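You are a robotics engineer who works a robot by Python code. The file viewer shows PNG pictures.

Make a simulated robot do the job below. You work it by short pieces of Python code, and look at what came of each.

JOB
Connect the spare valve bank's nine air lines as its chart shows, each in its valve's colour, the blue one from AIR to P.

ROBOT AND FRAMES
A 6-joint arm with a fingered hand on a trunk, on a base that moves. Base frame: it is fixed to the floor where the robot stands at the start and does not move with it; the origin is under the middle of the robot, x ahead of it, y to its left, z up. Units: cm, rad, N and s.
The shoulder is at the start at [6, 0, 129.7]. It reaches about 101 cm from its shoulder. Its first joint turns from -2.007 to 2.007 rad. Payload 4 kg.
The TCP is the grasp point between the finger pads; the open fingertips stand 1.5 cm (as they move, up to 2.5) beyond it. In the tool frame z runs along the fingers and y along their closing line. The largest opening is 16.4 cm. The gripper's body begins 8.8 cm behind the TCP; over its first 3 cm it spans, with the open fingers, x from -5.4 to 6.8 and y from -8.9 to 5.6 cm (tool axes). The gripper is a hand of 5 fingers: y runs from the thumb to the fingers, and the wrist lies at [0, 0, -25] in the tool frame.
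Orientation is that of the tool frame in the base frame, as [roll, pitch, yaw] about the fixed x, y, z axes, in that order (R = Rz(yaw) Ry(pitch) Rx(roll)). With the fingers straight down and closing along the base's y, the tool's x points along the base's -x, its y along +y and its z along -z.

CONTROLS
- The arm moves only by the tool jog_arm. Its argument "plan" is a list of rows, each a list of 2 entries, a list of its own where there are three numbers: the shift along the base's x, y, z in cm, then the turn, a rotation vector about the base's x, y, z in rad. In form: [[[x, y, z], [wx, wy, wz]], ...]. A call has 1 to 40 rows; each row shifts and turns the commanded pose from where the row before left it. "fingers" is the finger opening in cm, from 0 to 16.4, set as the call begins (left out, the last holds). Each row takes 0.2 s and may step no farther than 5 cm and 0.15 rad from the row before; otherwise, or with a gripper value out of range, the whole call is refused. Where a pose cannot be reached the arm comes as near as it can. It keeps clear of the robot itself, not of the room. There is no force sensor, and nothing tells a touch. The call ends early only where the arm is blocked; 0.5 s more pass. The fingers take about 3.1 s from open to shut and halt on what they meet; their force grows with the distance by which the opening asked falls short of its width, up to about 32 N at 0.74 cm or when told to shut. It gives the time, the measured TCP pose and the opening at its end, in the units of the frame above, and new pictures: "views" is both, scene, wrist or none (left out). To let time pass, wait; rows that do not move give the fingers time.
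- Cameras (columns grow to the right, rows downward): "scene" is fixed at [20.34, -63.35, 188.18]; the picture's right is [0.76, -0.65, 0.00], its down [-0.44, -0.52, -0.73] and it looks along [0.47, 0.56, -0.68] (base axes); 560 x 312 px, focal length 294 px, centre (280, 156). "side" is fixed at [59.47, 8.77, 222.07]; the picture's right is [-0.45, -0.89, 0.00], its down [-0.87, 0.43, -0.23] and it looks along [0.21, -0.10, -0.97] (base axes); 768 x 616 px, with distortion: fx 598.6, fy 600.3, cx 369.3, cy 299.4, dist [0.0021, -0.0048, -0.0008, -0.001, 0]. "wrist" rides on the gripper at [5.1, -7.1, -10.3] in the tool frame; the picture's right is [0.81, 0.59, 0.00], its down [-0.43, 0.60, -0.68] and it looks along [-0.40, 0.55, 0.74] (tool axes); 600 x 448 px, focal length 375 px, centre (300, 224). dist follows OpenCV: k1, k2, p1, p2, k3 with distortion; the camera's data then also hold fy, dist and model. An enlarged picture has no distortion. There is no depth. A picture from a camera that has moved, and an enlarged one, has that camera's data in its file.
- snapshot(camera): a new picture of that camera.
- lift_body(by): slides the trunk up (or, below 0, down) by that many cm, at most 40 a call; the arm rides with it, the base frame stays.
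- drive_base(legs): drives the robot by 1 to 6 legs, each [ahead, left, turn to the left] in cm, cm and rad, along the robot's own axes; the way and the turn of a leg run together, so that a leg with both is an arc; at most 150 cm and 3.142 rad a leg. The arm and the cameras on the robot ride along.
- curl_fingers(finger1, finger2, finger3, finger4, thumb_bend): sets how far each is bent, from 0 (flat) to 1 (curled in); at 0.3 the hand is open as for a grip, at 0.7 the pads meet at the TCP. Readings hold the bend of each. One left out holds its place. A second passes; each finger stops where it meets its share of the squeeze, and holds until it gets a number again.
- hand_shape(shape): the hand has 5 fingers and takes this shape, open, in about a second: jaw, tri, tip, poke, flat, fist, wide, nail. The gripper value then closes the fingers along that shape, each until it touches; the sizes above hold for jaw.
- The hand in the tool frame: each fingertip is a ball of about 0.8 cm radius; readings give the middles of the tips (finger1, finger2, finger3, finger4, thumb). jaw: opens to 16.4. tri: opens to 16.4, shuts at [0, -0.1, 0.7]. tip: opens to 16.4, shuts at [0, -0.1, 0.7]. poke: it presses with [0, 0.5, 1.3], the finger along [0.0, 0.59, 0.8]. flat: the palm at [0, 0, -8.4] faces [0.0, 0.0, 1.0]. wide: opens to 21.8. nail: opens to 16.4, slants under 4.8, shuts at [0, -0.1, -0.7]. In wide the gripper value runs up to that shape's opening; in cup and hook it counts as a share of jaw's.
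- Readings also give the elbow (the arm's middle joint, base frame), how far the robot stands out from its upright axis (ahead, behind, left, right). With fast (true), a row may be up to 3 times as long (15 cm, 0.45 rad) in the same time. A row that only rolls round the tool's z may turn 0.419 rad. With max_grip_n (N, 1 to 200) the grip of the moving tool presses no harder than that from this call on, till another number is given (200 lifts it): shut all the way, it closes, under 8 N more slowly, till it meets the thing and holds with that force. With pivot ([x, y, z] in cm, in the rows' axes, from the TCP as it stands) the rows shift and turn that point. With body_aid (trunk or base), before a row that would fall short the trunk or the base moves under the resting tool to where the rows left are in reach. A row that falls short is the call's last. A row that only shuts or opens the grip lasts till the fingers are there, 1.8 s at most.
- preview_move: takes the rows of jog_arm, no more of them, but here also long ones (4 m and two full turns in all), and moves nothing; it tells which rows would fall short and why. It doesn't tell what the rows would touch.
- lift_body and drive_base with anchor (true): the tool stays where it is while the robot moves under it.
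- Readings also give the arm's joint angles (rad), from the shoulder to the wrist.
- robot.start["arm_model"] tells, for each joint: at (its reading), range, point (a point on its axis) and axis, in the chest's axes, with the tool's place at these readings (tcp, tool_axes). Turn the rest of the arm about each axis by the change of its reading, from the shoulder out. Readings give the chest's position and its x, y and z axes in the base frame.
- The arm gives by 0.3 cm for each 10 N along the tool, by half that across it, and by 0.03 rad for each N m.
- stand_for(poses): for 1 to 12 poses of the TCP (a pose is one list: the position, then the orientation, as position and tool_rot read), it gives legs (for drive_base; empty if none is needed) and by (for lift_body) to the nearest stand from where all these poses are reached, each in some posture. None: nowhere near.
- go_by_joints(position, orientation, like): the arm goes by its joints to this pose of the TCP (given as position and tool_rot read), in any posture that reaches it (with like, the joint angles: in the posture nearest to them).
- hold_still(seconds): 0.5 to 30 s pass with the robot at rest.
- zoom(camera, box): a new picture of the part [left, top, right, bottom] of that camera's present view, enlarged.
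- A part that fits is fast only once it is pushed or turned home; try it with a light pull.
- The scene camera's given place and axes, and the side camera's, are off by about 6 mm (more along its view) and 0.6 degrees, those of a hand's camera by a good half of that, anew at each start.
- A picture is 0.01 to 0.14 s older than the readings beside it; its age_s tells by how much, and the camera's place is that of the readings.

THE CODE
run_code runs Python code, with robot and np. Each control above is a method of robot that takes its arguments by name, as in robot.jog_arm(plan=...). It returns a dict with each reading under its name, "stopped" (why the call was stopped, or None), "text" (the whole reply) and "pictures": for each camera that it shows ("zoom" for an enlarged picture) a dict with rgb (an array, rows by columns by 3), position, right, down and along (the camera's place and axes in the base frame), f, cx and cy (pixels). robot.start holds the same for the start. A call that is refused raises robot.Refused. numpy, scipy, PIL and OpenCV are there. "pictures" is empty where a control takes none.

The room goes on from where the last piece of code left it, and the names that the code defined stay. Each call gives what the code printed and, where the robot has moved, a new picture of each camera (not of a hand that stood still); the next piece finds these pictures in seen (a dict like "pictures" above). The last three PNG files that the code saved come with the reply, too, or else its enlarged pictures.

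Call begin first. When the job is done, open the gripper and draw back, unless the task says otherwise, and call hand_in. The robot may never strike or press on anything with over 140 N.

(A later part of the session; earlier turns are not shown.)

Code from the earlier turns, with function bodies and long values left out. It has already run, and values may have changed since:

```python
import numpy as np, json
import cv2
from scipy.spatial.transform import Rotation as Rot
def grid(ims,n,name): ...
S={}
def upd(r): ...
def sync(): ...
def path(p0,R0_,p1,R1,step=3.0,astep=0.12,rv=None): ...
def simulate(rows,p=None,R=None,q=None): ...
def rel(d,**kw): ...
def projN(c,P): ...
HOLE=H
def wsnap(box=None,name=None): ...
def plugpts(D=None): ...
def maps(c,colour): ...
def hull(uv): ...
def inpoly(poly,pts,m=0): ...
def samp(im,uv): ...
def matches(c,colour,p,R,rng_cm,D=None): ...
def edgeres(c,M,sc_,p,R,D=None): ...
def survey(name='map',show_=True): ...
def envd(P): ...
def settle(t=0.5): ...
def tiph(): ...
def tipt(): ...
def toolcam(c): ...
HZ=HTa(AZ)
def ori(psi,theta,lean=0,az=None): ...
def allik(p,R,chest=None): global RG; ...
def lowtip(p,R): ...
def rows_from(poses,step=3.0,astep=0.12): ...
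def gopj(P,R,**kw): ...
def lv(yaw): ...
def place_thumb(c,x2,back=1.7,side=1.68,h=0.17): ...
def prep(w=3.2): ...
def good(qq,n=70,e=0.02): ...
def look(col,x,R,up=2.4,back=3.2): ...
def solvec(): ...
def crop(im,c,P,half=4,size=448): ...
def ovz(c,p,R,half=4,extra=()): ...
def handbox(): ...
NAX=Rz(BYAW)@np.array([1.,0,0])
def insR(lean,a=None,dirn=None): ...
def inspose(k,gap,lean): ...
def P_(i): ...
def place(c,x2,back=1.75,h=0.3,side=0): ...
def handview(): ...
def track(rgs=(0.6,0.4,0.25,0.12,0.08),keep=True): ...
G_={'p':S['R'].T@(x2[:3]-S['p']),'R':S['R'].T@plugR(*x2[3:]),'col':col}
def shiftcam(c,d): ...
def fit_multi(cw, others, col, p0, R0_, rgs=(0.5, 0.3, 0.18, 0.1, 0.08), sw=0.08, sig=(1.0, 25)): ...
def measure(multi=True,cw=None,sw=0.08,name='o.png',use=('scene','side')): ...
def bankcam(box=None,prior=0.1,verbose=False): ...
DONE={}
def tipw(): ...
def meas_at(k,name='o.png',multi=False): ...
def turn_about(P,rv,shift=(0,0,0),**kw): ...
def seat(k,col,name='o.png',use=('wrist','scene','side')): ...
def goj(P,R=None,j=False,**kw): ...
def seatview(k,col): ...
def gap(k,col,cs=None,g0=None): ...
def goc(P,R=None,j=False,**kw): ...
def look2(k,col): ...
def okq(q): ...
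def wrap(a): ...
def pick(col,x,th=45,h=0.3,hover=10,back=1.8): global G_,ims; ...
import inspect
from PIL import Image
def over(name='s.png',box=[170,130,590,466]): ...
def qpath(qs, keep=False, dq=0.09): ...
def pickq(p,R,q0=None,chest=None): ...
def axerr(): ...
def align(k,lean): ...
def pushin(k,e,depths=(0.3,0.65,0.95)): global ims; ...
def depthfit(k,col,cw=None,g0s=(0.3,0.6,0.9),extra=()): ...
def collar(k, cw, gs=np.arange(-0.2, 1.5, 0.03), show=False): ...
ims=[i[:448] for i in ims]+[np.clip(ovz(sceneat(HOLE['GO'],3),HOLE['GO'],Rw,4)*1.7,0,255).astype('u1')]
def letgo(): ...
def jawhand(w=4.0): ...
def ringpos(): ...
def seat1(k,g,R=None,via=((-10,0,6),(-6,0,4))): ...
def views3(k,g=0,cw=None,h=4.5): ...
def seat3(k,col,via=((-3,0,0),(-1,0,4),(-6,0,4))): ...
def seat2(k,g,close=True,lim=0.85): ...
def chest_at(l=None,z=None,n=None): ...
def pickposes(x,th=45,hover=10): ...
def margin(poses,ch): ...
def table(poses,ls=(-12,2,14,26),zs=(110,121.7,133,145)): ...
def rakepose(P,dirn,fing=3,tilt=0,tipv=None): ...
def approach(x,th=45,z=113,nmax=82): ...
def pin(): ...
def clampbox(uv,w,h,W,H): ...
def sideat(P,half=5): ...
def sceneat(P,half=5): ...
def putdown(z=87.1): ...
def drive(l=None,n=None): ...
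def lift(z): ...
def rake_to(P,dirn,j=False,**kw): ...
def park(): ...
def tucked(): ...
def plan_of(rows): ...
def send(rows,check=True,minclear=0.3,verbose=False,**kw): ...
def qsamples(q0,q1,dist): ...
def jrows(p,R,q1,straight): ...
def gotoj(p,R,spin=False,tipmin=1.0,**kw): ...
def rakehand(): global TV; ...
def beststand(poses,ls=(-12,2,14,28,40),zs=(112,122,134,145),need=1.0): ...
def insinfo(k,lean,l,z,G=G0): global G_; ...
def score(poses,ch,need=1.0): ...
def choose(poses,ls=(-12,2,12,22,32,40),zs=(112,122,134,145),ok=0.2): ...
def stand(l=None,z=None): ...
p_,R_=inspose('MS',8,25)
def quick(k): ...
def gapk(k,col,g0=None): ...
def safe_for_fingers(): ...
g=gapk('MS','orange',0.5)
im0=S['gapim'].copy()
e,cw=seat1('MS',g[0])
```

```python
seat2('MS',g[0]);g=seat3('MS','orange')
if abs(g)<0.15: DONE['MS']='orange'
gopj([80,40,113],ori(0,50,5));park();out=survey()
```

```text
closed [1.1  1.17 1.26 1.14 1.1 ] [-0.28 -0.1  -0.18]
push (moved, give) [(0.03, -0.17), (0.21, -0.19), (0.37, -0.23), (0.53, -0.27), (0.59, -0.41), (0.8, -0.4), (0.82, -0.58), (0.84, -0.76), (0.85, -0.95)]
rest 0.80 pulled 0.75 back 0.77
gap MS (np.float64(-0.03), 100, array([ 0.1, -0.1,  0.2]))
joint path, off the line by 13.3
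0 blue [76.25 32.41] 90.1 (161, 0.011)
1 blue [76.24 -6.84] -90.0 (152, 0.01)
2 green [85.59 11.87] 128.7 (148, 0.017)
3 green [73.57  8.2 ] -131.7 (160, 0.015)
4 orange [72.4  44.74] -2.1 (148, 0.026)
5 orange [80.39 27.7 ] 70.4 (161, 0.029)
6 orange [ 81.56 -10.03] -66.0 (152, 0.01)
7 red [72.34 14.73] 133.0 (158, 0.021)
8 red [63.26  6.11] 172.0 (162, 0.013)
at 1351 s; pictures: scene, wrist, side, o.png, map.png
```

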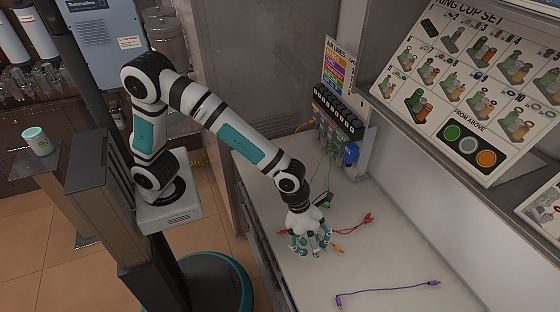

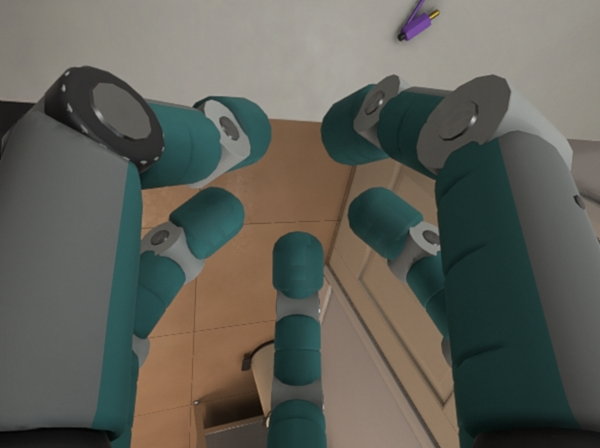

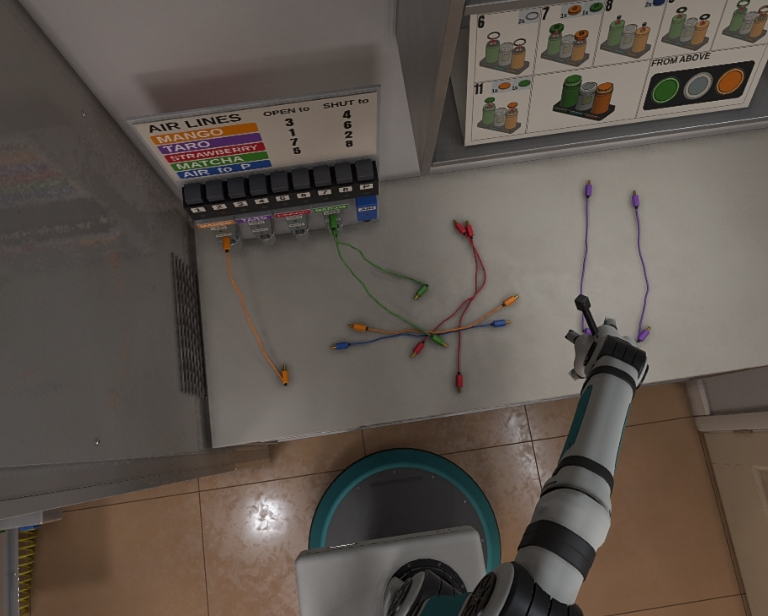

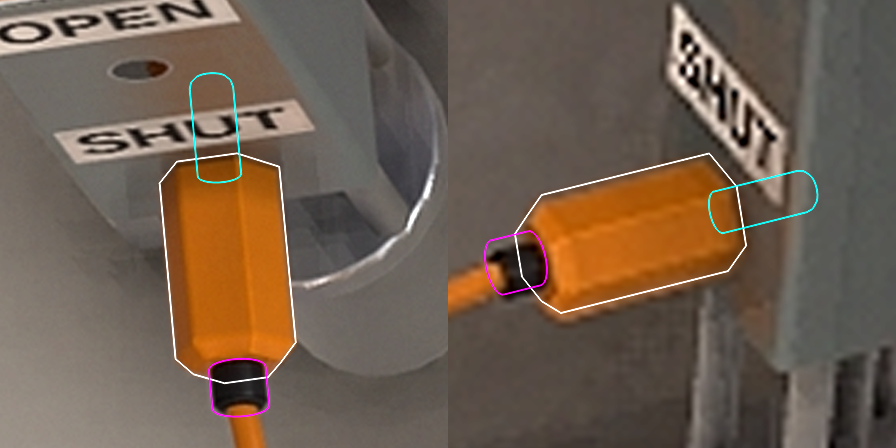

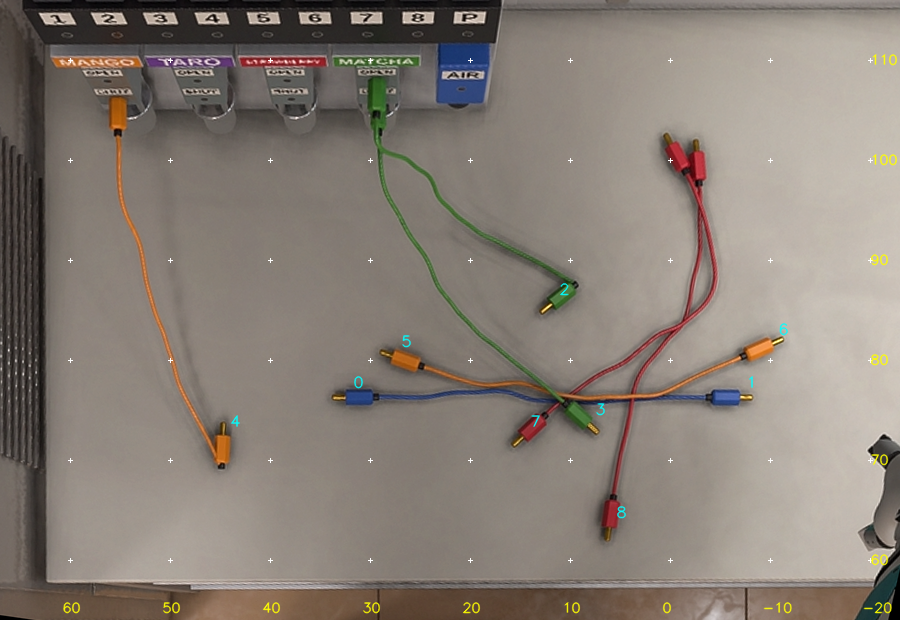

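```python
def gotoj(p,R,spin=False,tipmin=1.0,depth=0,**kw):
    p=np.array(p,float);q1=pickq(p,R)
    if q1 is None: raise RuntimeError('no ik %s'%(allik(p,R),))
    dq=q1-S['q']
    if abs(dq[4]+dq[6])>2.6 and not spin: raise RuntimeError('would spin %s -> %s'%(S['q'].round(2),q1.round(2)))
    rows,poses,dv=jrows(p,R,q1,True);s=simulate(rows)
    if s['jump']>0.4 or s['err']>2e-3 or np.abs(s['q']-q1).max()>0.1 or s['j6']<0.045:
        rows,poses,dv=jrows(p,R,q1,False);s=simulate(rows)
        PP=np.array([x[0] for x in poses]);ends=np.array([S['cp'],p])
        bad=(PP[:,2].min()<min(ends[:,2].min()-3,112)) or (PP[:,0].max()>max(ends[:,0].max()+3,84))
        if dv>4: print('joint path, off the line by',round(dv,1),'max n %.0f min z %.0f'%(PP[:,0].max(),PP[:,2].min()))
        assert not bad,'path strays'
        assert np.abs(s['q']-q1).max()<0.15,'ends elsewhere %s %s'%(s['q'],q1)
    T=np.array(S['r']['fingertips']);tc=lambda pp,RR:min(envd(pp+RR@t)[0] for t in T)
    lo=min(tc(*x) for x in poses);assert lo>min(tipmin+0.8,tc(S['cp'],S['cR'])-0.05,tc(p,R)-0.05),'tips too near %.1f'%lo
    return send(rows,**kw)
x=P_(6);print(choose(pickposes(x)))
prep(3.0);approach(x,z=106);pick('orange',x)
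```

```text
(None, np.float64(0.55))
f1[-1.27, 0.96, -2.47] f2[1.81, 1.3, -0.82] f3[-0.6, 2.23, -0.77] f4[2.25, 0.13, -5.01] th[-0.71, -2.26, -0.75] [0.89, 0.69, 0.68, 1.0, 0.59]
joint path, off the line by 11.2 max n 84 min z 106
look [ 81.71  -9.86  85.85 -66.76  -0.19   0.84] (113, 0.003)
down [-0.38 -0.14  0.01] f1[-1.24, 0.92, -2.72] f2[1.81, 1.3, -0.82] f3[-0.63, 2.21, -0.81] f4[2.19, 0.04, -5.21] th[-0.71, -2.26, -0.75]
closed f1[-1.24, 0.92, -2.72] f2[1.18, 0.63, -0.08] f3[-0.55, 1.97, 0.25] f4[2.19, 0.04, -5.21] th[-0.13, -0.18, -0.07]
lifted f1[-1.24, 0.92, -2.72] f2[1.08, 0.67, -0.01] f3[-0.53, 2.14, 0.14] f4[2.19, 0.04, -5.21] th[-0.04, -0.29, 0.01]
measure: face [ 81.11 -10.86  89.75] axis [ 0.431 -0.895 -0.118] | hand [0.42 1.13 2.06] [0.62 0.05 0.78] alpha 39 [52, 96, 0] [-0.1  0.   0. ]
at 1388 s; pictures: scene, wrist, side, look.png, o.png
```

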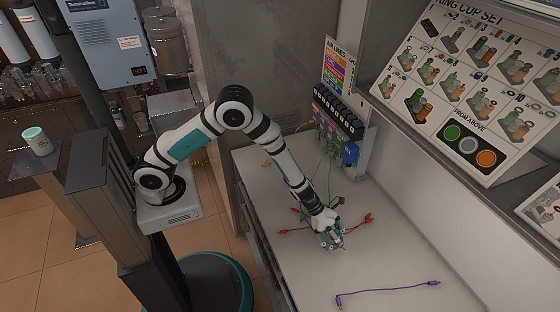

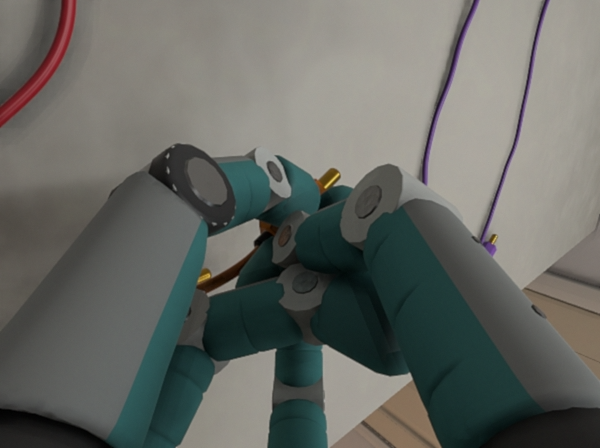

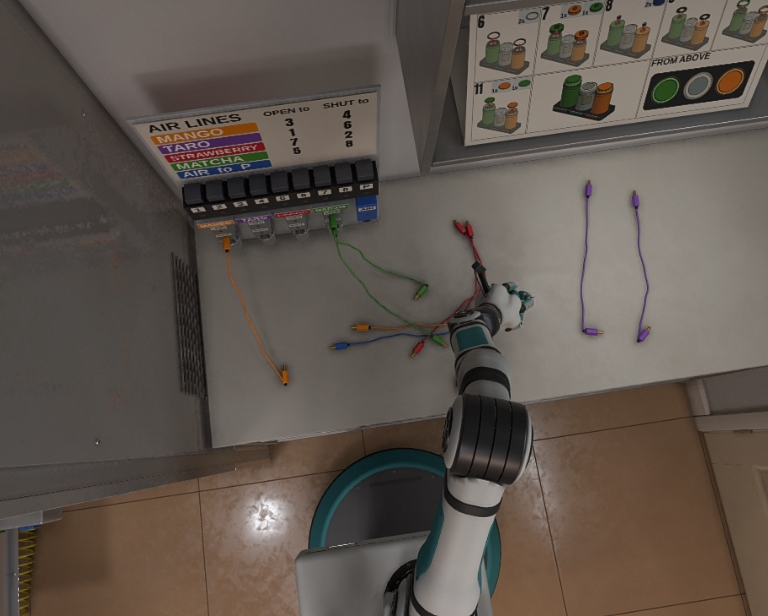

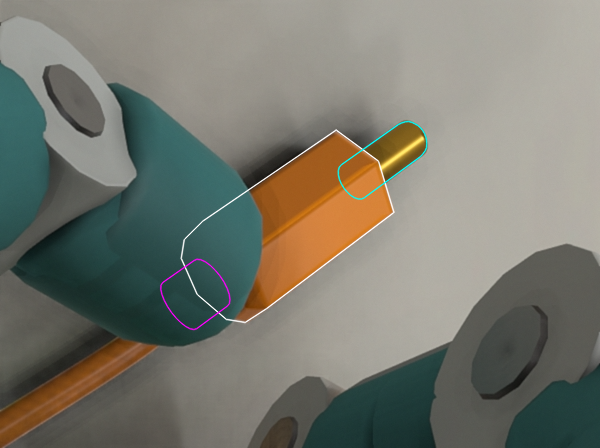

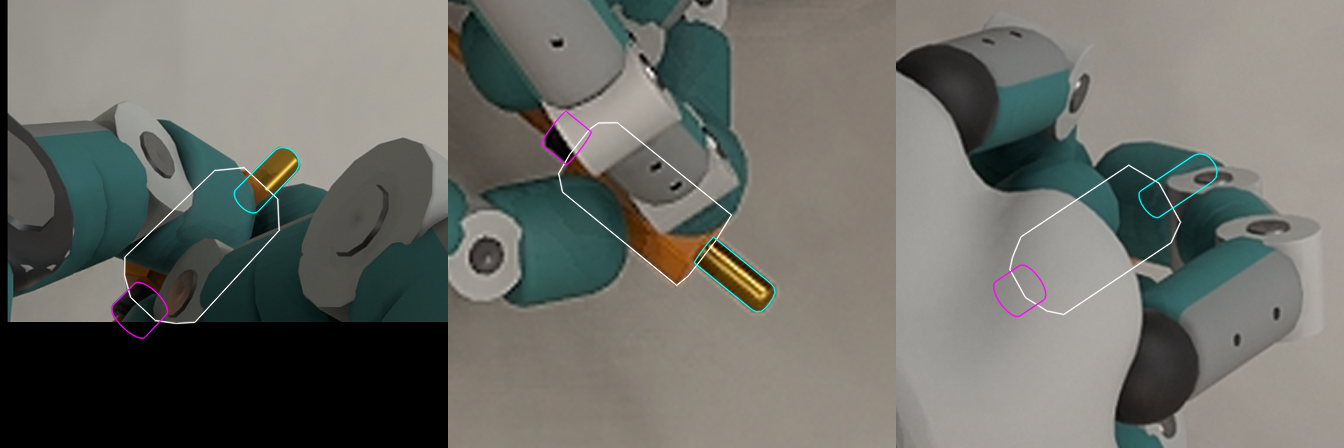

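```python
gopj([79,-2,104],ori(-60,50,5));a=sceneat(np.array([78,14,92.]),16)['rgb']
gopj([77,10,116],ori(-50,55,5));b=sceneat(np.array([78,14,92.]),16)['rgb']
grid([a,b],2,'s.png')
```

```text
at 1392 s; pictures: scene, wrist, side, s.png
```

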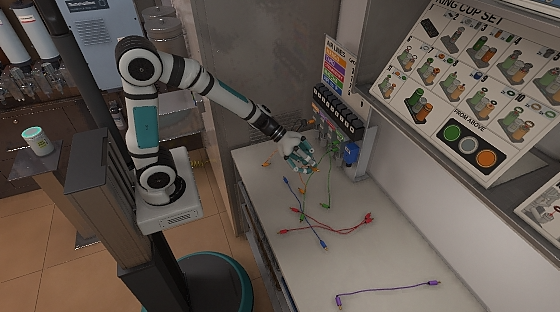

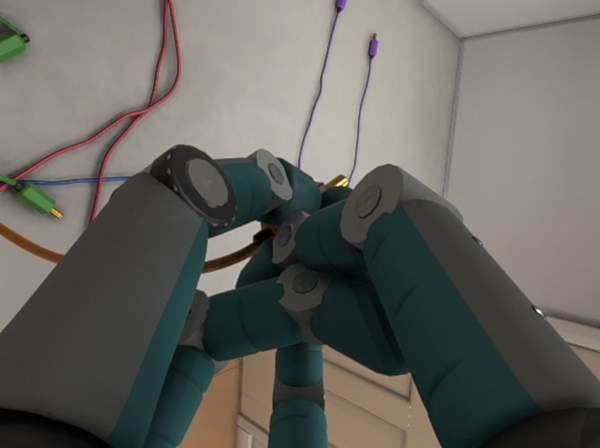

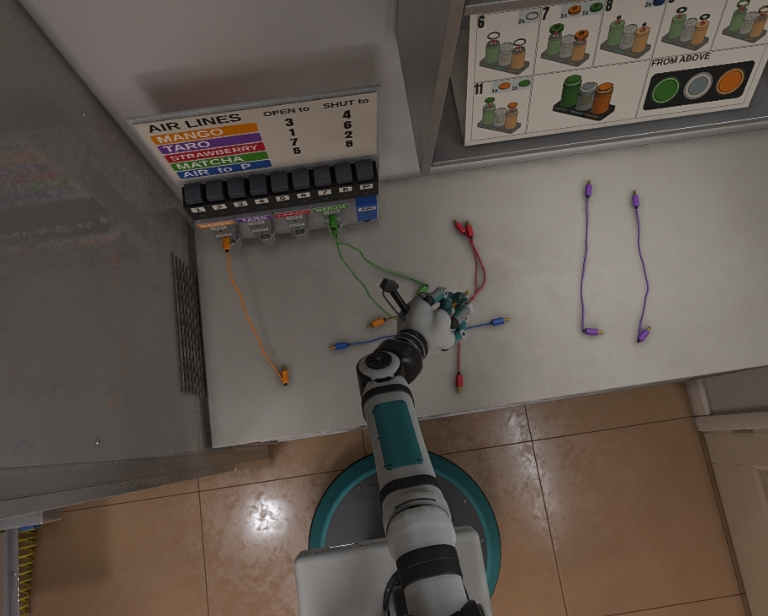

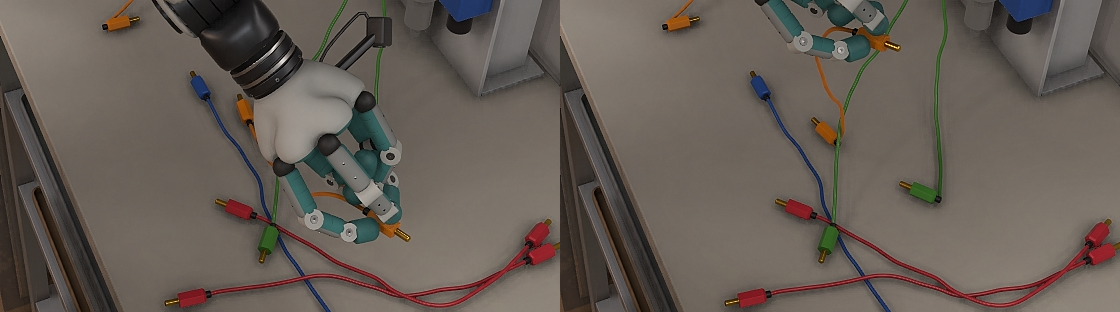

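```python
gopj([76,24,126],ori(-35,60,8));gopj([73,37,126],ori(-20,60,12));a=sceneat(np.array([72,38,92.]),14)['rgb']
gopj([75,39,123],ori(-15,58,15));gopj([82,44,118],ori(-5,55,20))
p_,R_=inspose('MO',12,25);gotoj(p_+[0,-2,5],R_);settle();measure(name=None)
b=sceneat(np.array([76,40,92.]),14)['rgb'];grid([np.hstack(G_['ims']),np.hstack([a,b])],1,'o.png')
```

```text
measure: face [ 87.07  49.87 108.62] axis [ 0.973 -0.15   0.173] | hand [0.76 1.42 1.93] [0.78 0.12 0.62] alpha 52 [41, 64, 48] [-0.27  0.11  0.  ]
at 1402 s; pictures: scene, wrist, side, o.png
```

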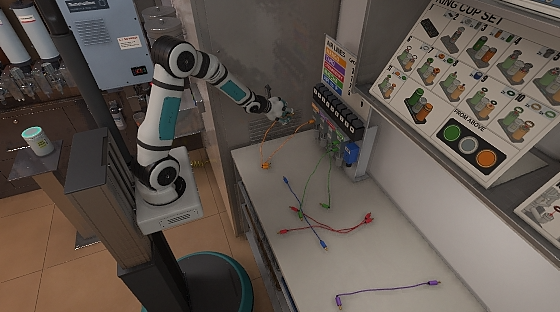

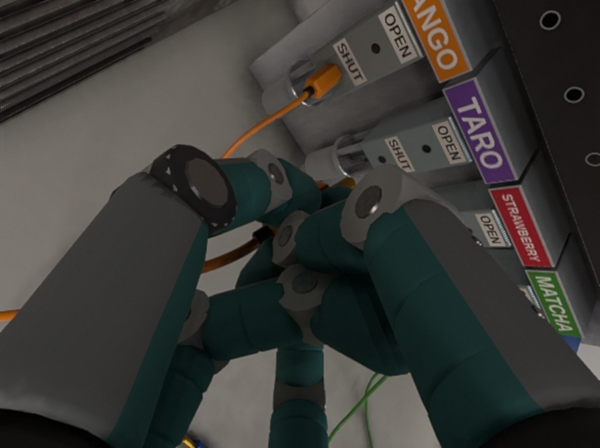

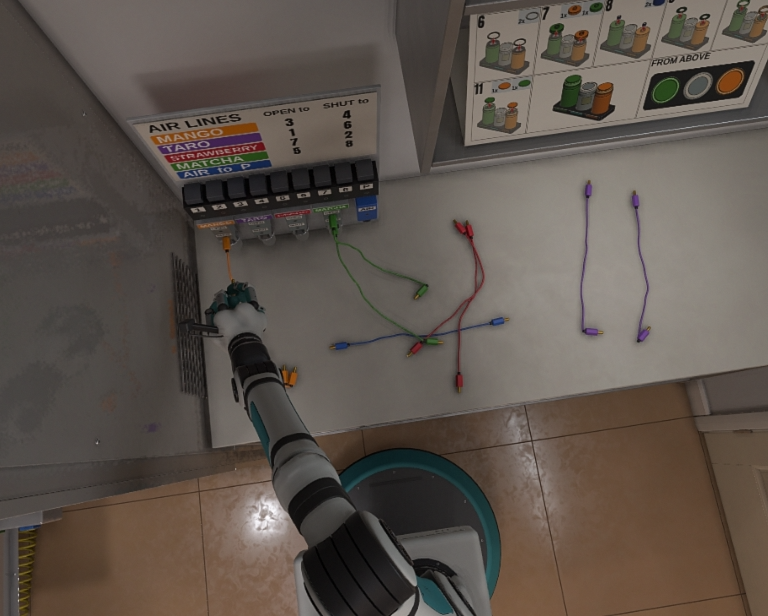

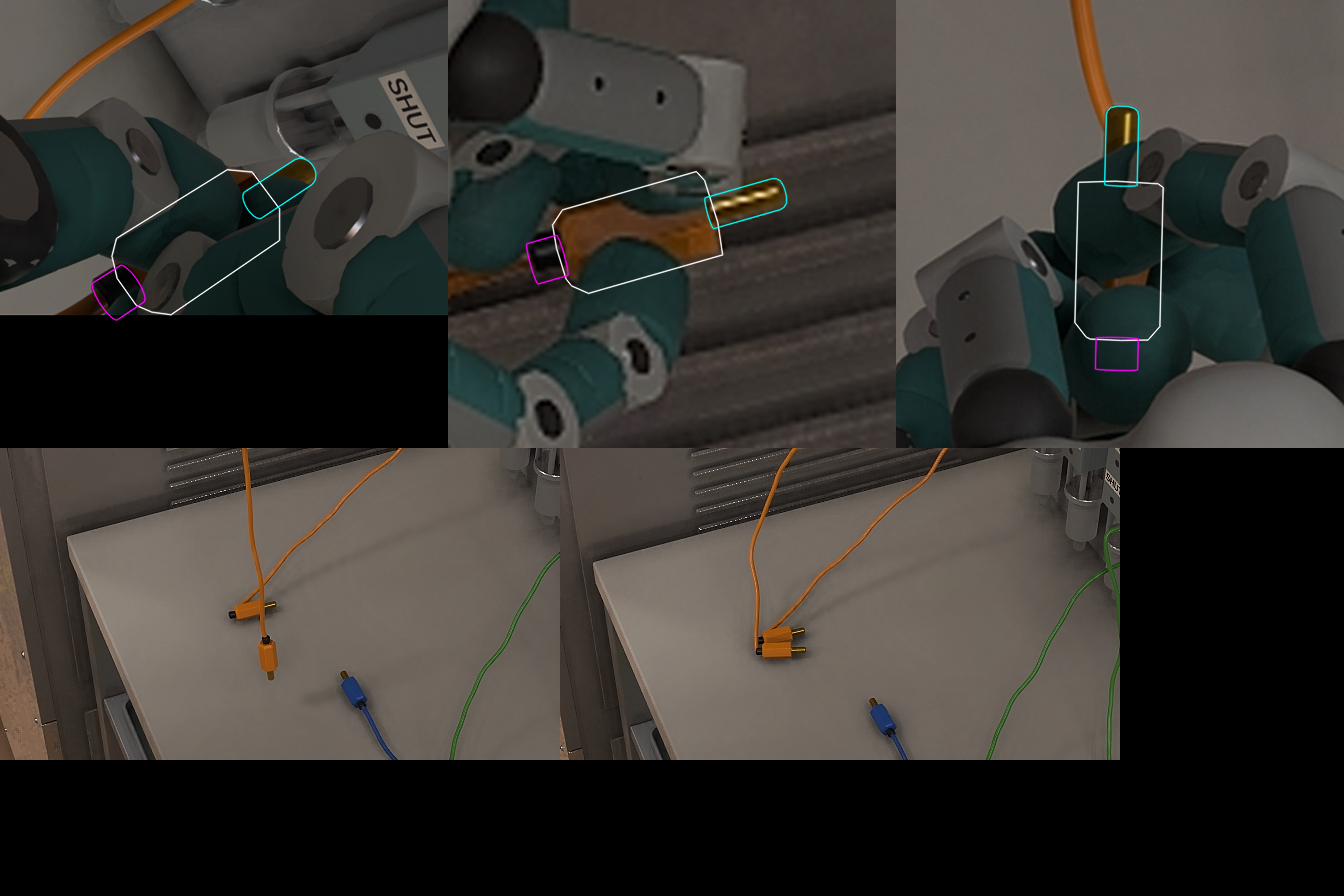

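```python
p_,R_=inspose('MO',8,25);gotoj(p_,R_)
e=align('MO',25);im0=np.hstack(G_['ims'])
assert np.abs(e[1:]).max()<0.2 and np.abs(axerr()).max()<3
pushin('MO',e,depths=(0.35,0.7,1.0));grid([im0[60:400],np.hstack(ims)],1,'o.png')
```

```text
joint path, off the line by 5.1 max n 89 min z 104
holes ['MO'] [-0.06 -0.04 -0.05] 0.1
measure: face [ 94.95  52.16 103.56] axis [ 1.    -0.016  0.025] | hand [0.77 1.35 1.79] [0.79 0.12 0.6 ] alpha 53 [31, 71, 0] [-0.01  0.   -0.  ]
  tip-hole [-4.38 -0.2   0.03]
no holes
measure: face [ 97.67  52.26 103.68] axis [ 0.988  0.13  -0.079] | hand [0.85 1.43 1.72] [0.72 0.03 0.69] alpha 46 [17, 55, 0] [-0.18  0.    0.  ]
  tip-hole [-1.67  0.11  0.01]
holes ['MO'] [-0.04 -0.05 -0.01] 0.1
measure: face [ 98.67  52.41 103.48] axis [ 0.997  0.047 -0.059] | hand [0.86 1.52 1.83] [0.7  0.05 0.71] alpha 44 [20, 42, 4] [-0.12  0.31  0.  ]
  tip-hole [-0.66  0.15 -0.16]
axis err [ 0.  -3.4 -2.5] [-0.415  0.707  0.     1.592  0.305  0.028  1.428]
Traceback (most recent call last):
  File "code131", line 3, in <module>
    assert np.abs(e[1:]).max()<0.2 and np.abs(axerr()).max()<3
           ^^^^^^^^^^^^^^^^^^^^^^^^^^^^^^^^^^^^^^^^^^^^^^^^^^^
AssertionError
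at 1414 s; pictures: scene, wrist, side, o.png
```

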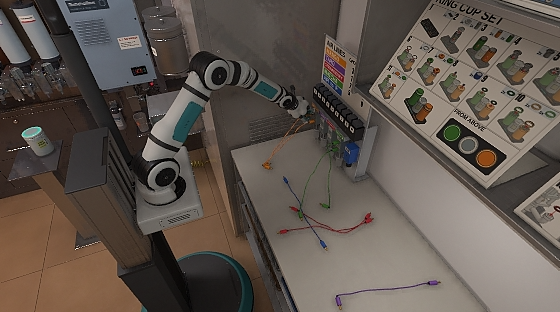

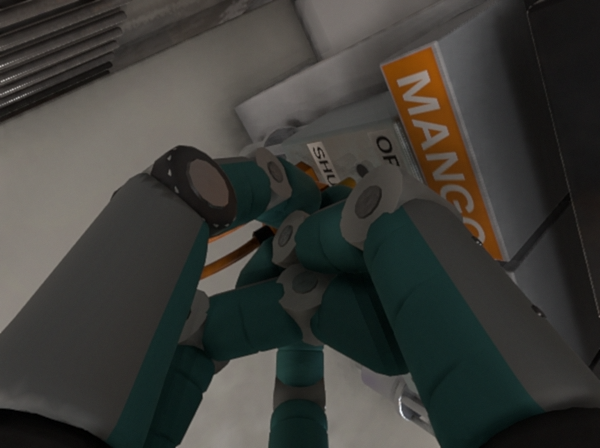

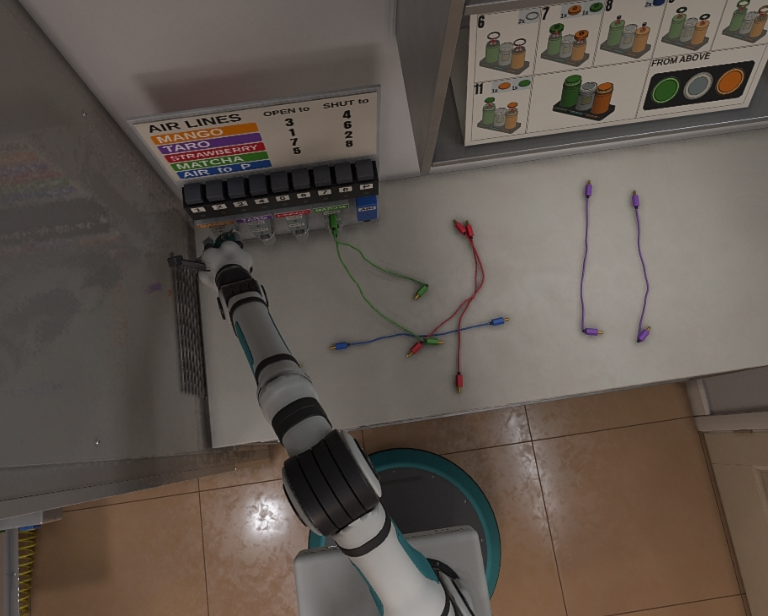

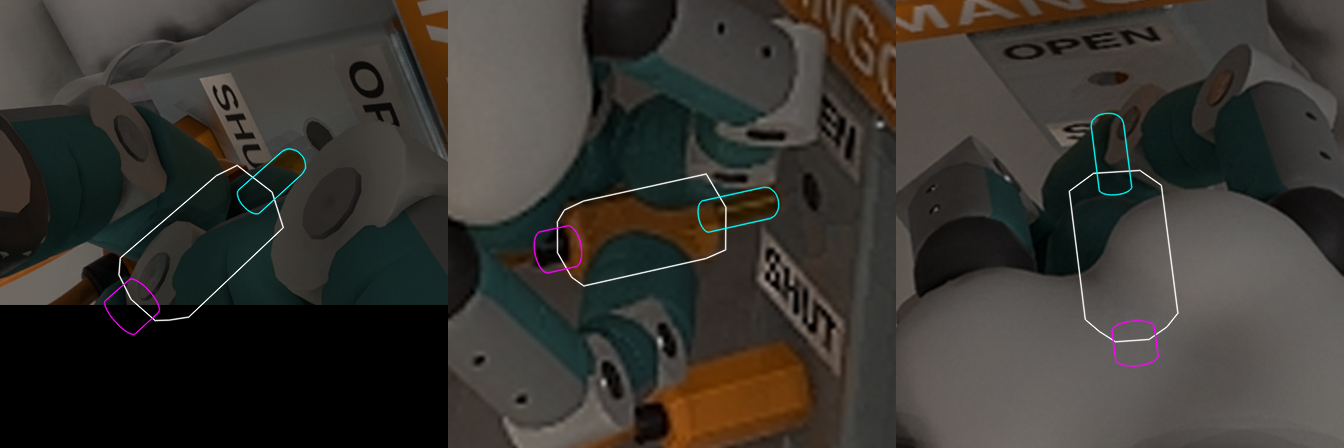

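```python
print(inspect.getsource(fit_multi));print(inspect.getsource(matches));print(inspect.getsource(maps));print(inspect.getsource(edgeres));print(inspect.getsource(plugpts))
rel([-4,0,0],step=1.0);print(S['q'])
Image.fromarray(a[:10,:10]).save('s.png')
```

```text
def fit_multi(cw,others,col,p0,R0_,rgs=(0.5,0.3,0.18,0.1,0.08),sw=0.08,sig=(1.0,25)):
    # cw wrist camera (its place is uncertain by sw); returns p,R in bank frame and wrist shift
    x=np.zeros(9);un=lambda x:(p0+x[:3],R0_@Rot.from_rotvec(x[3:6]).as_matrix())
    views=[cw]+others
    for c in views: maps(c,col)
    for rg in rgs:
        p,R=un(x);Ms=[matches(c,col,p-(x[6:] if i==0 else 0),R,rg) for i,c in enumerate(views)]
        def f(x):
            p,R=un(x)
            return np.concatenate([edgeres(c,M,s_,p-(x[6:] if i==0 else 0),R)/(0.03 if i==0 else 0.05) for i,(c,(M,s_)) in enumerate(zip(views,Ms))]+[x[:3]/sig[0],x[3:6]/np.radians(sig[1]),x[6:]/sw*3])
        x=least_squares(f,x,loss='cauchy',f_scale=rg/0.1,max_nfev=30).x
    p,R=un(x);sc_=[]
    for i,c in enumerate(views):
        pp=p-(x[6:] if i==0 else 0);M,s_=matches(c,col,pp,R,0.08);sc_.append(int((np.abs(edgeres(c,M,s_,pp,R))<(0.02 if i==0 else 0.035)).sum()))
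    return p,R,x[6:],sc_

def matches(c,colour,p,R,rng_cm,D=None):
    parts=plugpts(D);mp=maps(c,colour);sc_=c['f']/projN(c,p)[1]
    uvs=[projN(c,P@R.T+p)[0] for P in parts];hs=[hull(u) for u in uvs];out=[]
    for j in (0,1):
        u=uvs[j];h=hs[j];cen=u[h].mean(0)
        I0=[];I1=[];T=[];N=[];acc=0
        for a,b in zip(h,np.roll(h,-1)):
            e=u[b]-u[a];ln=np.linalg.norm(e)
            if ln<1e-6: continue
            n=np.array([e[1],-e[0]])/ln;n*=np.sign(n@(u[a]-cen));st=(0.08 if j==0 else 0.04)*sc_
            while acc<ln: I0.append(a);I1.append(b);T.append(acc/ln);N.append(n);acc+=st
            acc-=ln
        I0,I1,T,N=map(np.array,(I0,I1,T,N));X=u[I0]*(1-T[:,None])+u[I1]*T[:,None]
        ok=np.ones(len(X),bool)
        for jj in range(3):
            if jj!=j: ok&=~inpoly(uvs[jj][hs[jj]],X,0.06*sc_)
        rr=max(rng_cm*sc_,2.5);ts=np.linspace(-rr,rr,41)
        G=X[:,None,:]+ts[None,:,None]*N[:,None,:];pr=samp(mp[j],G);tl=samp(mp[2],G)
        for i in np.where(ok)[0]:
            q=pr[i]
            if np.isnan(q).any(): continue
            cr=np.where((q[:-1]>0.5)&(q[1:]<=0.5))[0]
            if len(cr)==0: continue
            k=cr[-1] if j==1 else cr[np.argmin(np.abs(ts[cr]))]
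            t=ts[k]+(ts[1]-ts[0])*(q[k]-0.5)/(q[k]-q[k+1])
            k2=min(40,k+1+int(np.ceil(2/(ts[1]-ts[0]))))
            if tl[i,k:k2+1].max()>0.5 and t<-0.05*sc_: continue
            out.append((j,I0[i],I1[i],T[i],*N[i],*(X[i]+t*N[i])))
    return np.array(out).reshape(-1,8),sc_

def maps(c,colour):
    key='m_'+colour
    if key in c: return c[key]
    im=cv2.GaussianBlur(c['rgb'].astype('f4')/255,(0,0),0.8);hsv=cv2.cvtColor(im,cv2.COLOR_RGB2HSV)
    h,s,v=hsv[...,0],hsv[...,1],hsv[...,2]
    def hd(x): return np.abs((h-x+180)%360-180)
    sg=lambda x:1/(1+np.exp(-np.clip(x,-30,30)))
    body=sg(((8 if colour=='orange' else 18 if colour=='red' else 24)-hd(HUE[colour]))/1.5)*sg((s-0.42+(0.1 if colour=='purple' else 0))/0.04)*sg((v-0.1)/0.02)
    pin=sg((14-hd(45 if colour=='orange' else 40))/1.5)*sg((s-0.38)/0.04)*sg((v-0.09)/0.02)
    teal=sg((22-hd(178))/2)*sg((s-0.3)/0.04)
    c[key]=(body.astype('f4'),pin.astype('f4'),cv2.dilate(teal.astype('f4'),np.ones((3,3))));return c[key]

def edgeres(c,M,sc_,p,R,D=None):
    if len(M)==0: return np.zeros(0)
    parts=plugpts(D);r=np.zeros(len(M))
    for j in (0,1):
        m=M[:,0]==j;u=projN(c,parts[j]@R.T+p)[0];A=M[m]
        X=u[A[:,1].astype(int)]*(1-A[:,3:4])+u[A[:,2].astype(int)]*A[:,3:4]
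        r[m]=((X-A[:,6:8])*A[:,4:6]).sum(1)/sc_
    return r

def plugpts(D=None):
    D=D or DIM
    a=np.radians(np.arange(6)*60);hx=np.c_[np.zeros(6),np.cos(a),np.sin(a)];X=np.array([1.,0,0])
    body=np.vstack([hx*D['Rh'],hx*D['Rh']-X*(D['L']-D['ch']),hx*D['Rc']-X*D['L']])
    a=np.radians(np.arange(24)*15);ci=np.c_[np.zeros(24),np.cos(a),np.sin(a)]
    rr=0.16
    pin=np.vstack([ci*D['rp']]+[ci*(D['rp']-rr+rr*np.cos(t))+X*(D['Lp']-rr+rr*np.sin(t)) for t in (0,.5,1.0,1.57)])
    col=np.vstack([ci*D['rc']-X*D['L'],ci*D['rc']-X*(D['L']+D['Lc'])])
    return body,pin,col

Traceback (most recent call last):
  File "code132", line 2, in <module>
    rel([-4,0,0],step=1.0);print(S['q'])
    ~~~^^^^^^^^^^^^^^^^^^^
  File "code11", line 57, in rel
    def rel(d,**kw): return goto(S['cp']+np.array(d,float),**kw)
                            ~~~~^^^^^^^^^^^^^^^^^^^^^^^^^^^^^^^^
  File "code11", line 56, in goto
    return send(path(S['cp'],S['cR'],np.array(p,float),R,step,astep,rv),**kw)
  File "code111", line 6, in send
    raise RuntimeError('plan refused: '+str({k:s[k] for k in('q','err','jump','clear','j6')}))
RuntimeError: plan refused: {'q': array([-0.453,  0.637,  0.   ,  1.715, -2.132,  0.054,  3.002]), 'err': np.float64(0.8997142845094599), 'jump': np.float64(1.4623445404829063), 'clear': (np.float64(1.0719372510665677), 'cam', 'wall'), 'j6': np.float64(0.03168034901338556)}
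at 1414 s; pictures: none, as the robot has not moved
```

```python
res=[]
for d in ([-3,0,3],[-3,0,5],[-3,-3,3],[-3,-2,5],[-3,-4,2],[-3,-4,0],[-3,-5,4]):
    rows=path(S['cp'],S['cR'],S['cp']+d,S['cR'],1.0);s=simulate(rows)
    print(d,s['q'][4:].round(2),round(s['jump'],2),round(s['j6'],3),round(s['err'],4),robot.preview_move(plan=plan_of(rows))['text'][:60])
for lean in (15,25,35,45):
    G1={'p':HZ@np.array([0.77,1.38,1.85]),'R':HZ@np.c_[[0.785,0.12,0.607],[0,-1,0],[0.6,0,-0.78]]}
    print(lean,[((l,z),tuple(map(float,filter(lambda v:v is not None,insinfo('MO',lean,l,z,G1) or ())))[:3]) for l,z in ((22,122),(22,110),(22,134),(12,122),(2,122))])
Image.fromarray(a[:10,:10]).save('s.png')
```

```text
[-3, 0, 3] [-0.83  0.05  2.59] 1.05 0.04 0.0 every row is in reach
fingertips at the last pose, as now be
[-3, 0, 5] [-0.49  0.08  2.25] 0.95 0.044 0.0 every row is in reach
fingertips at the last pose, as now be
[-3, -3, 3] [-0.23  0.02  1.96] 0.98 0.016 0.0001 every row is in reach
fingertips at the last pose, as now be
[-3, -2, 5] [-0.26  0.06  2.  ] 0.92 0.04 0.0001 every row is in reach
fingertips at the last pose, as now be
[-3, -4, 2] [-0.75 -0.01  2.47] 1.02 0.003 0.0001 every row is in reach
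fingertips at the last pose, as now be
[-3, -4, 0] [-0.18 -0.05  1.9 ] 1.35 0.002 0.137 would fall short: row 3 (row 3: the arm can't take that pose
[-3, -5, 4] [0.72 0.03 0.99] 0.91 0.023 0.0001 every row is in reach
fingertips at the last pose, as now be
15 [((22, 122), (0.15, 0.5, 0.6)), ((22, 110), (0.37, 0.72, 0.6)), ((22, 134), (0.1, 0.43, 0.6)), ((12, 122), (0.3, 0.12, 0.6)), ((2, 122), (0.47, 0.12, 0.6))]
25 [((22, 122), (0.05, 0.75, 2.9)), ((22, 110), (0.24, 0.69, 2.9)), ((22, 134), (0.1, 0.79, 2.9)), ((12, 122), (0.1, 0.43, 2.9)), ((2, 122), (0.25, -0.03, 2.9))]
35 [((22, 122), (0.24, 0.68, 3.2)), ((22, 110), (0.23, 0.68, 3.2)), ((22, 134), (0.29, 0.26, 3.2)), ((12, 122), (0.11, 0.46, 3.2)), ((2, 122), (0.04, 0.6, 3.2))]
45 [((22, 122), (0.4, 0.63, 3.2)), ((22, 110), (0.35, 0.69, 3.2)), ((22, 134), (0.47, 0.38, 3.2)), ((12, 122), (0.27, 0.42, 3.2)), ((2, 122), (0.15, 0.21, 3.2))]
at 1414 s; pictures: scene, wrist, side, s.png
```

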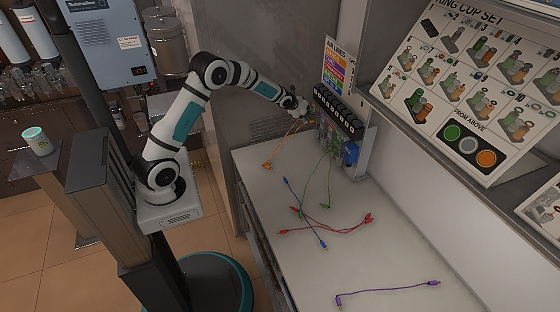

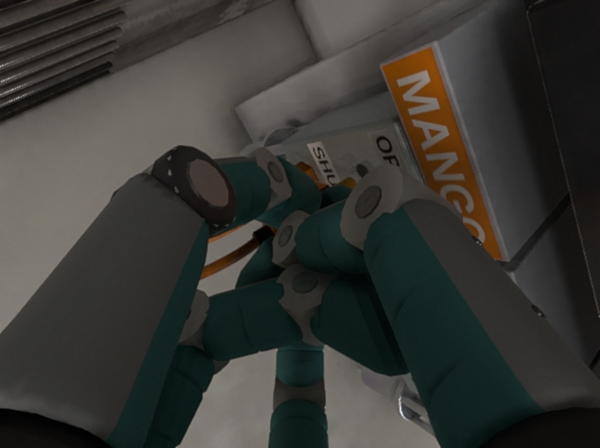

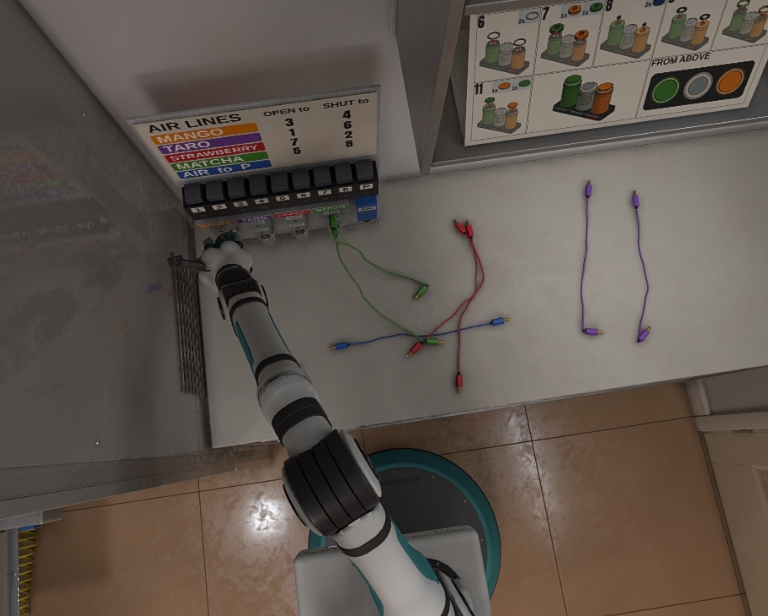

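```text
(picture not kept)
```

```python
Rn=Rot.from_rotvec([0,0.16,0]).as_matrix()@S['cR']
rows=path(S['cp'],S['cR'],S['cp']+[-5,-1,3],Rn,1.5,0.04);s=simulate(rows);print(s['q'][4:].round(2),s['jump'],s['j6'],s['clear'])
t=robot.preview_move(plan=plan_of(rows))['text'];assert 'every row' in t and s['clear'][0]>0.3
send(rows,check=False);print(S['q'])
rel([-5,-3,4]);print(S['q'])
r=upd(robot.lift_body(by=-11.0,anchor=True));settle(0.7);sync();print(r['stopped'],S['chest'][0],S['q'],S['p'])
G_['p']=G1['p'].copy();a_=np.array([0.785,0.12,0.607]);a_/=np.linalg.norm(a_);Rt=G_['R'];G_['R']=Rot.from_rotvec(np.cross(Rt[:,0],HZ@a_)).as_matrix()@Rt
measure()
```

```text
[0.11 0.24 1.69] 0.5347176345592293 0.07113724261364689 (np.float64(2.2285436313854445), 'cam', 'wall')
[-0.417  0.567  0.     1.665  0.187  0.246  1.599]
at [ 86.67  49.17 111.53] dev [-0.67 -0.24 -0.23] [0.004 0.011 0.015] q [-0.4   0.37  0.    1.87  0.23  0.25  1.55] None
[-0.403  0.37   0.     1.866  0.227  0.246  1.548]
None [ 20.365  21.99  110.88 ] [-0.403  0.241  0.     1.749  0.117  0.49   1.665] [ 86.765  49.142 111.61 ]
measure: face [ 88.35  48.21 110.17] axis [ 0.991 -0.082 -0.111] | hand [0.81 1.39 1.79] [0.79 0.13 0.6 ] alpha 53 [27, 59, 0] [-0.07  0.   -0.  ]
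at 1419 s; pictures: scene, wrist, side, o.png
```

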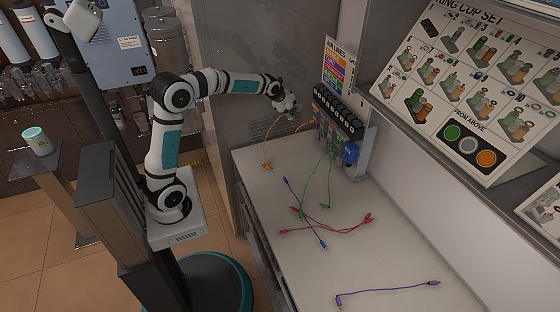

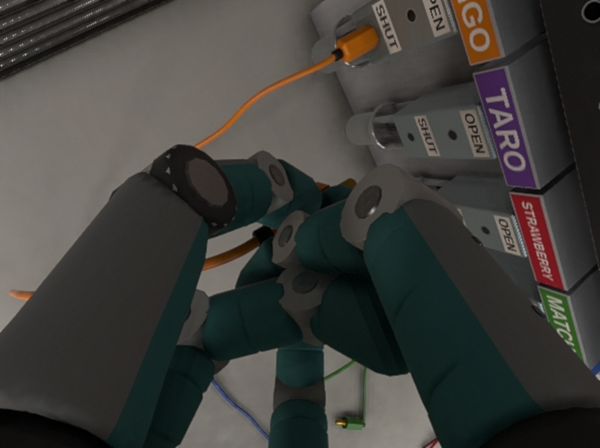

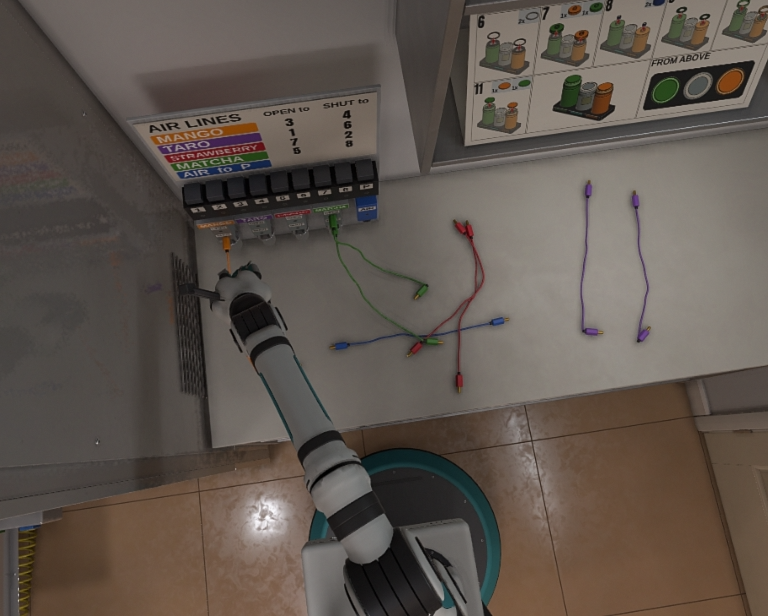

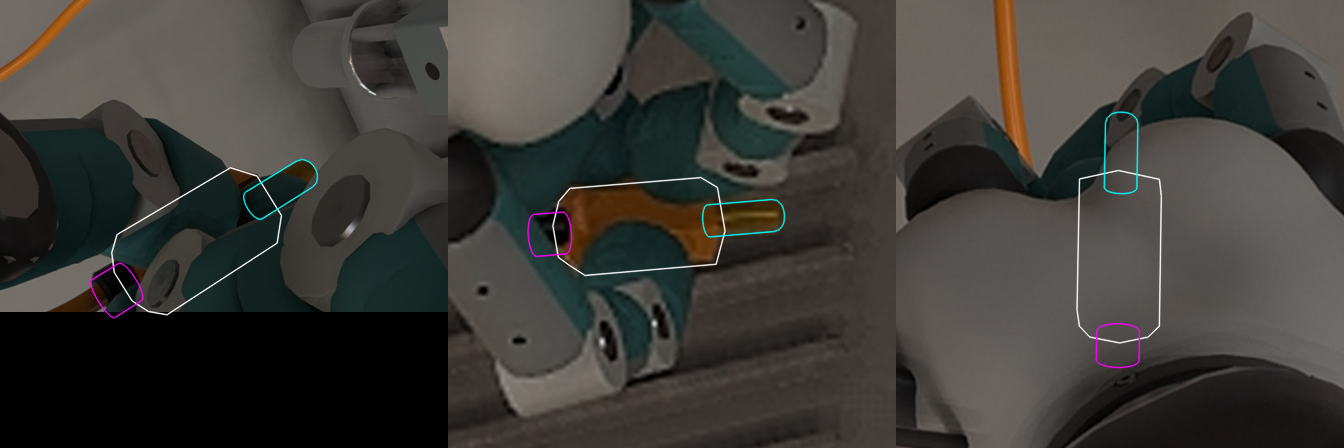

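```python
_maps0=maps
def maps(c,colour):
    key='m2_'+colour
    if key in c: return c[key]
    b,pn,tl=_maps0(c,colour)
    im=cv2.GaussianBlur(c['rgb'].astype('f4')/255,(0,0),1.0);v=im.max(2);ch=v-im.min(2);sg=lambda x:1/(1+np.exp(-np.clip(x,-30,30)))
    ref=np.percentile(v,75)
    dk=sg((0.42*ref-v)/0.012)*sg((0.035-ch)/0.005)
    c[key]=(b,pn,tl,dk.astype('f4'));return c[key]
def matches(c,colour,p,R,rng_cm,D=None):
    parts=plugpts(D);mp=maps(c,colour);sc_=c['f']/projN(c,p)[1]
    uvs=[projN(c,P@R.T+p)[0] for P in parts];hs=[hull(u) for u in uvs];out=[]
    ax=projN(c,p)[0]-projN(c,p-3*R[:,0])[0];ax/=np.linalg.norm(ax)
    for j in ((0,1,2) if 'tp' in c and USECOL else (0,1)):
        u=uvs[j];h=hs[j];cen=u[h].mean(0)
        I0=[];I1=[];T=[];N=[];acc=0
        for a,b in zip(h,np.roll(h,-1)):
            e=u[b]-u[a];ln=np.linalg.norm(e)
            if ln<1e-6: continue
            n=np.array([e[1],-e[0]])/ln;n*=np.sign(n@(u[a]-cen));st=(0.08 if j==0 else 0.04)*sc_
            while acc<ln: I0.append(a);I1.append(b);T.append(acc/ln);N.append(n);acc+=st
            acc-=ln
        I0,I1,T,N=map(np.array,(I0,I1,T,N));X=u[I0]*(1-T[:,None])+u[I1]*T[:,None]
        ok=np.ones(len(X),bool)
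        if j<2:
            for jj in range(3):
                if jj!=j: ok&=~inpoly(uvs[jj][hs[jj]],X,0.06*sc_)
        rr=max(rng_cm*sc_,2.5);ts=np.linspace(-rr,rr,41)
        G=X[:,None,:]+ts[None,:,None]*N[:,None,:];pr=samp(mp[3 if j==2 else j],G);tl=samp(mp[2],G)
        for i in np.where(ok)[0]:
            q=pr[i]
            if np.isnan(q).any(): continue
            cr=np.where((q[:-1]>0.5)&(q[1:]<=0.5))[0]
            if len(cr)==0: continue
            k=cr[-1] if j>=1 else cr[np.argmin(np.abs(ts[cr]))]
            t=ts[k]+(ts[1]-ts[0])*(q[k]-0.5)/(q[k]-q[k+1])
            k2=min(40,k+1+int(np.ceil(2/(ts[1]-ts[0]))))
            if tl[i,k:k2+1].max()>0.5 and t<-0.05*sc_: continue
            out.append((j,I0[i],I1[i],T[i],*N[i],*(X[i]+t*N[i])))
    return np.array(out).reshape(-1,8),sc_
def edgeres(c,M,sc_,p,R,D=None):
    if len(M)==0: return np.zeros(0)
    parts=plugpts(D);r=np.zeros(len(M))
    for j in (0,1,2):
        m=M[:,0]==j
        if not m.any(): continue
        u=projN(c,parts[j]@R.T+p)[0];A=M[m]
        X=u[A[:,1].astype(int)]*(1-A[:,3:4])+u[A[:,2].astype(int)]*A[:,3:4]
        r[m]=((X-A[:,6:8])*A[:,4:6]).sum(1)/sc_
    return r
USECOL=False
def measure(multi=True,cw=None,sw=0.08,name='o.png',use=('scene','side')):
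    global USECOL
    cw=wsnap([205,110,425,274]) if cw is None else cw
    p0=cw['tp']+cw['tR']@G_['p'];R0_=cw['tR']@G_['R']
    oth=[sceneat(p0,3) if u=='scene' else sideat(p0,3) for u in use];best=[]
    starts=[[0,0,0]]+([[0,.3,0],[0,-.3,0],[0,0,.25],[0,0,-.25],[.5,0,0]] if multi else [])
    USECOL=True
    try:
        for rv in starts:
            R1=R0_@Rot.from_rotvec(rv).as_matrix();p1=p0+1.5*(R1[:,0]-R0_[:,0])
            best.append(fit_multi(cw,oth,G_['col'],p1,R1,sw=sw) if multi else fit_multi(cw,oth,G_['col'],p1,R1,rgs=(0.2,0.12,0.08),sw=sw,sig=(0.025,0.6)))
    finally: USECOL=False
    best.sort(key=lambda b:-sum(b[3]));p,R,dw,sc_=best[0]
    pt=cw['tR'].T@(p-dw-cw['tp']);Rt=cw['tR'].T@R;a=Rt[:,0]@HZ
    print('measure: face',p.round(2),'axis',R[:,0].round(3),'| hand',(pt@HZ).round(2),a.round(2),'alpha',round(np.degrees(np.arccos(a[2]))),sc_,dw.round(2))
    G_.update(p=pt,R=Rt,pw=p,Rw=R,score=sc_,cw=cw)
    G_['ims']=[np.clip(i*1.5,0,255).astype('u1') for i in [ovz(cw,p-dw,R)]+[ovz(c,p,R) for c in oth]]
    if name: grid(G_['ims'],3,name)
    return p,R
def handbox(): return [205,100,425,264]
gopj([88,46,108],ori(-8,52,25));settle();measure(name=None)
dk=(maps(G_['cw'],'orange')[3]*255).astype('u1');grid(G_['ims']+[np.dstack([dk]*3)],4,'o.png')
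```

```text
joint path, off the line by 5.7 max n 89 min z 108
measure: face [ 90.13  44.65 107.11] axis [ 0.914 -0.383  0.137] | hand [0.8  1.37 1.79] [0.77 0.17 0.62] alpha 52 [48, 76, 50] [-0.09  0.07 -0.  ]
at 1423 s; pictures: scene, wrist, side
```

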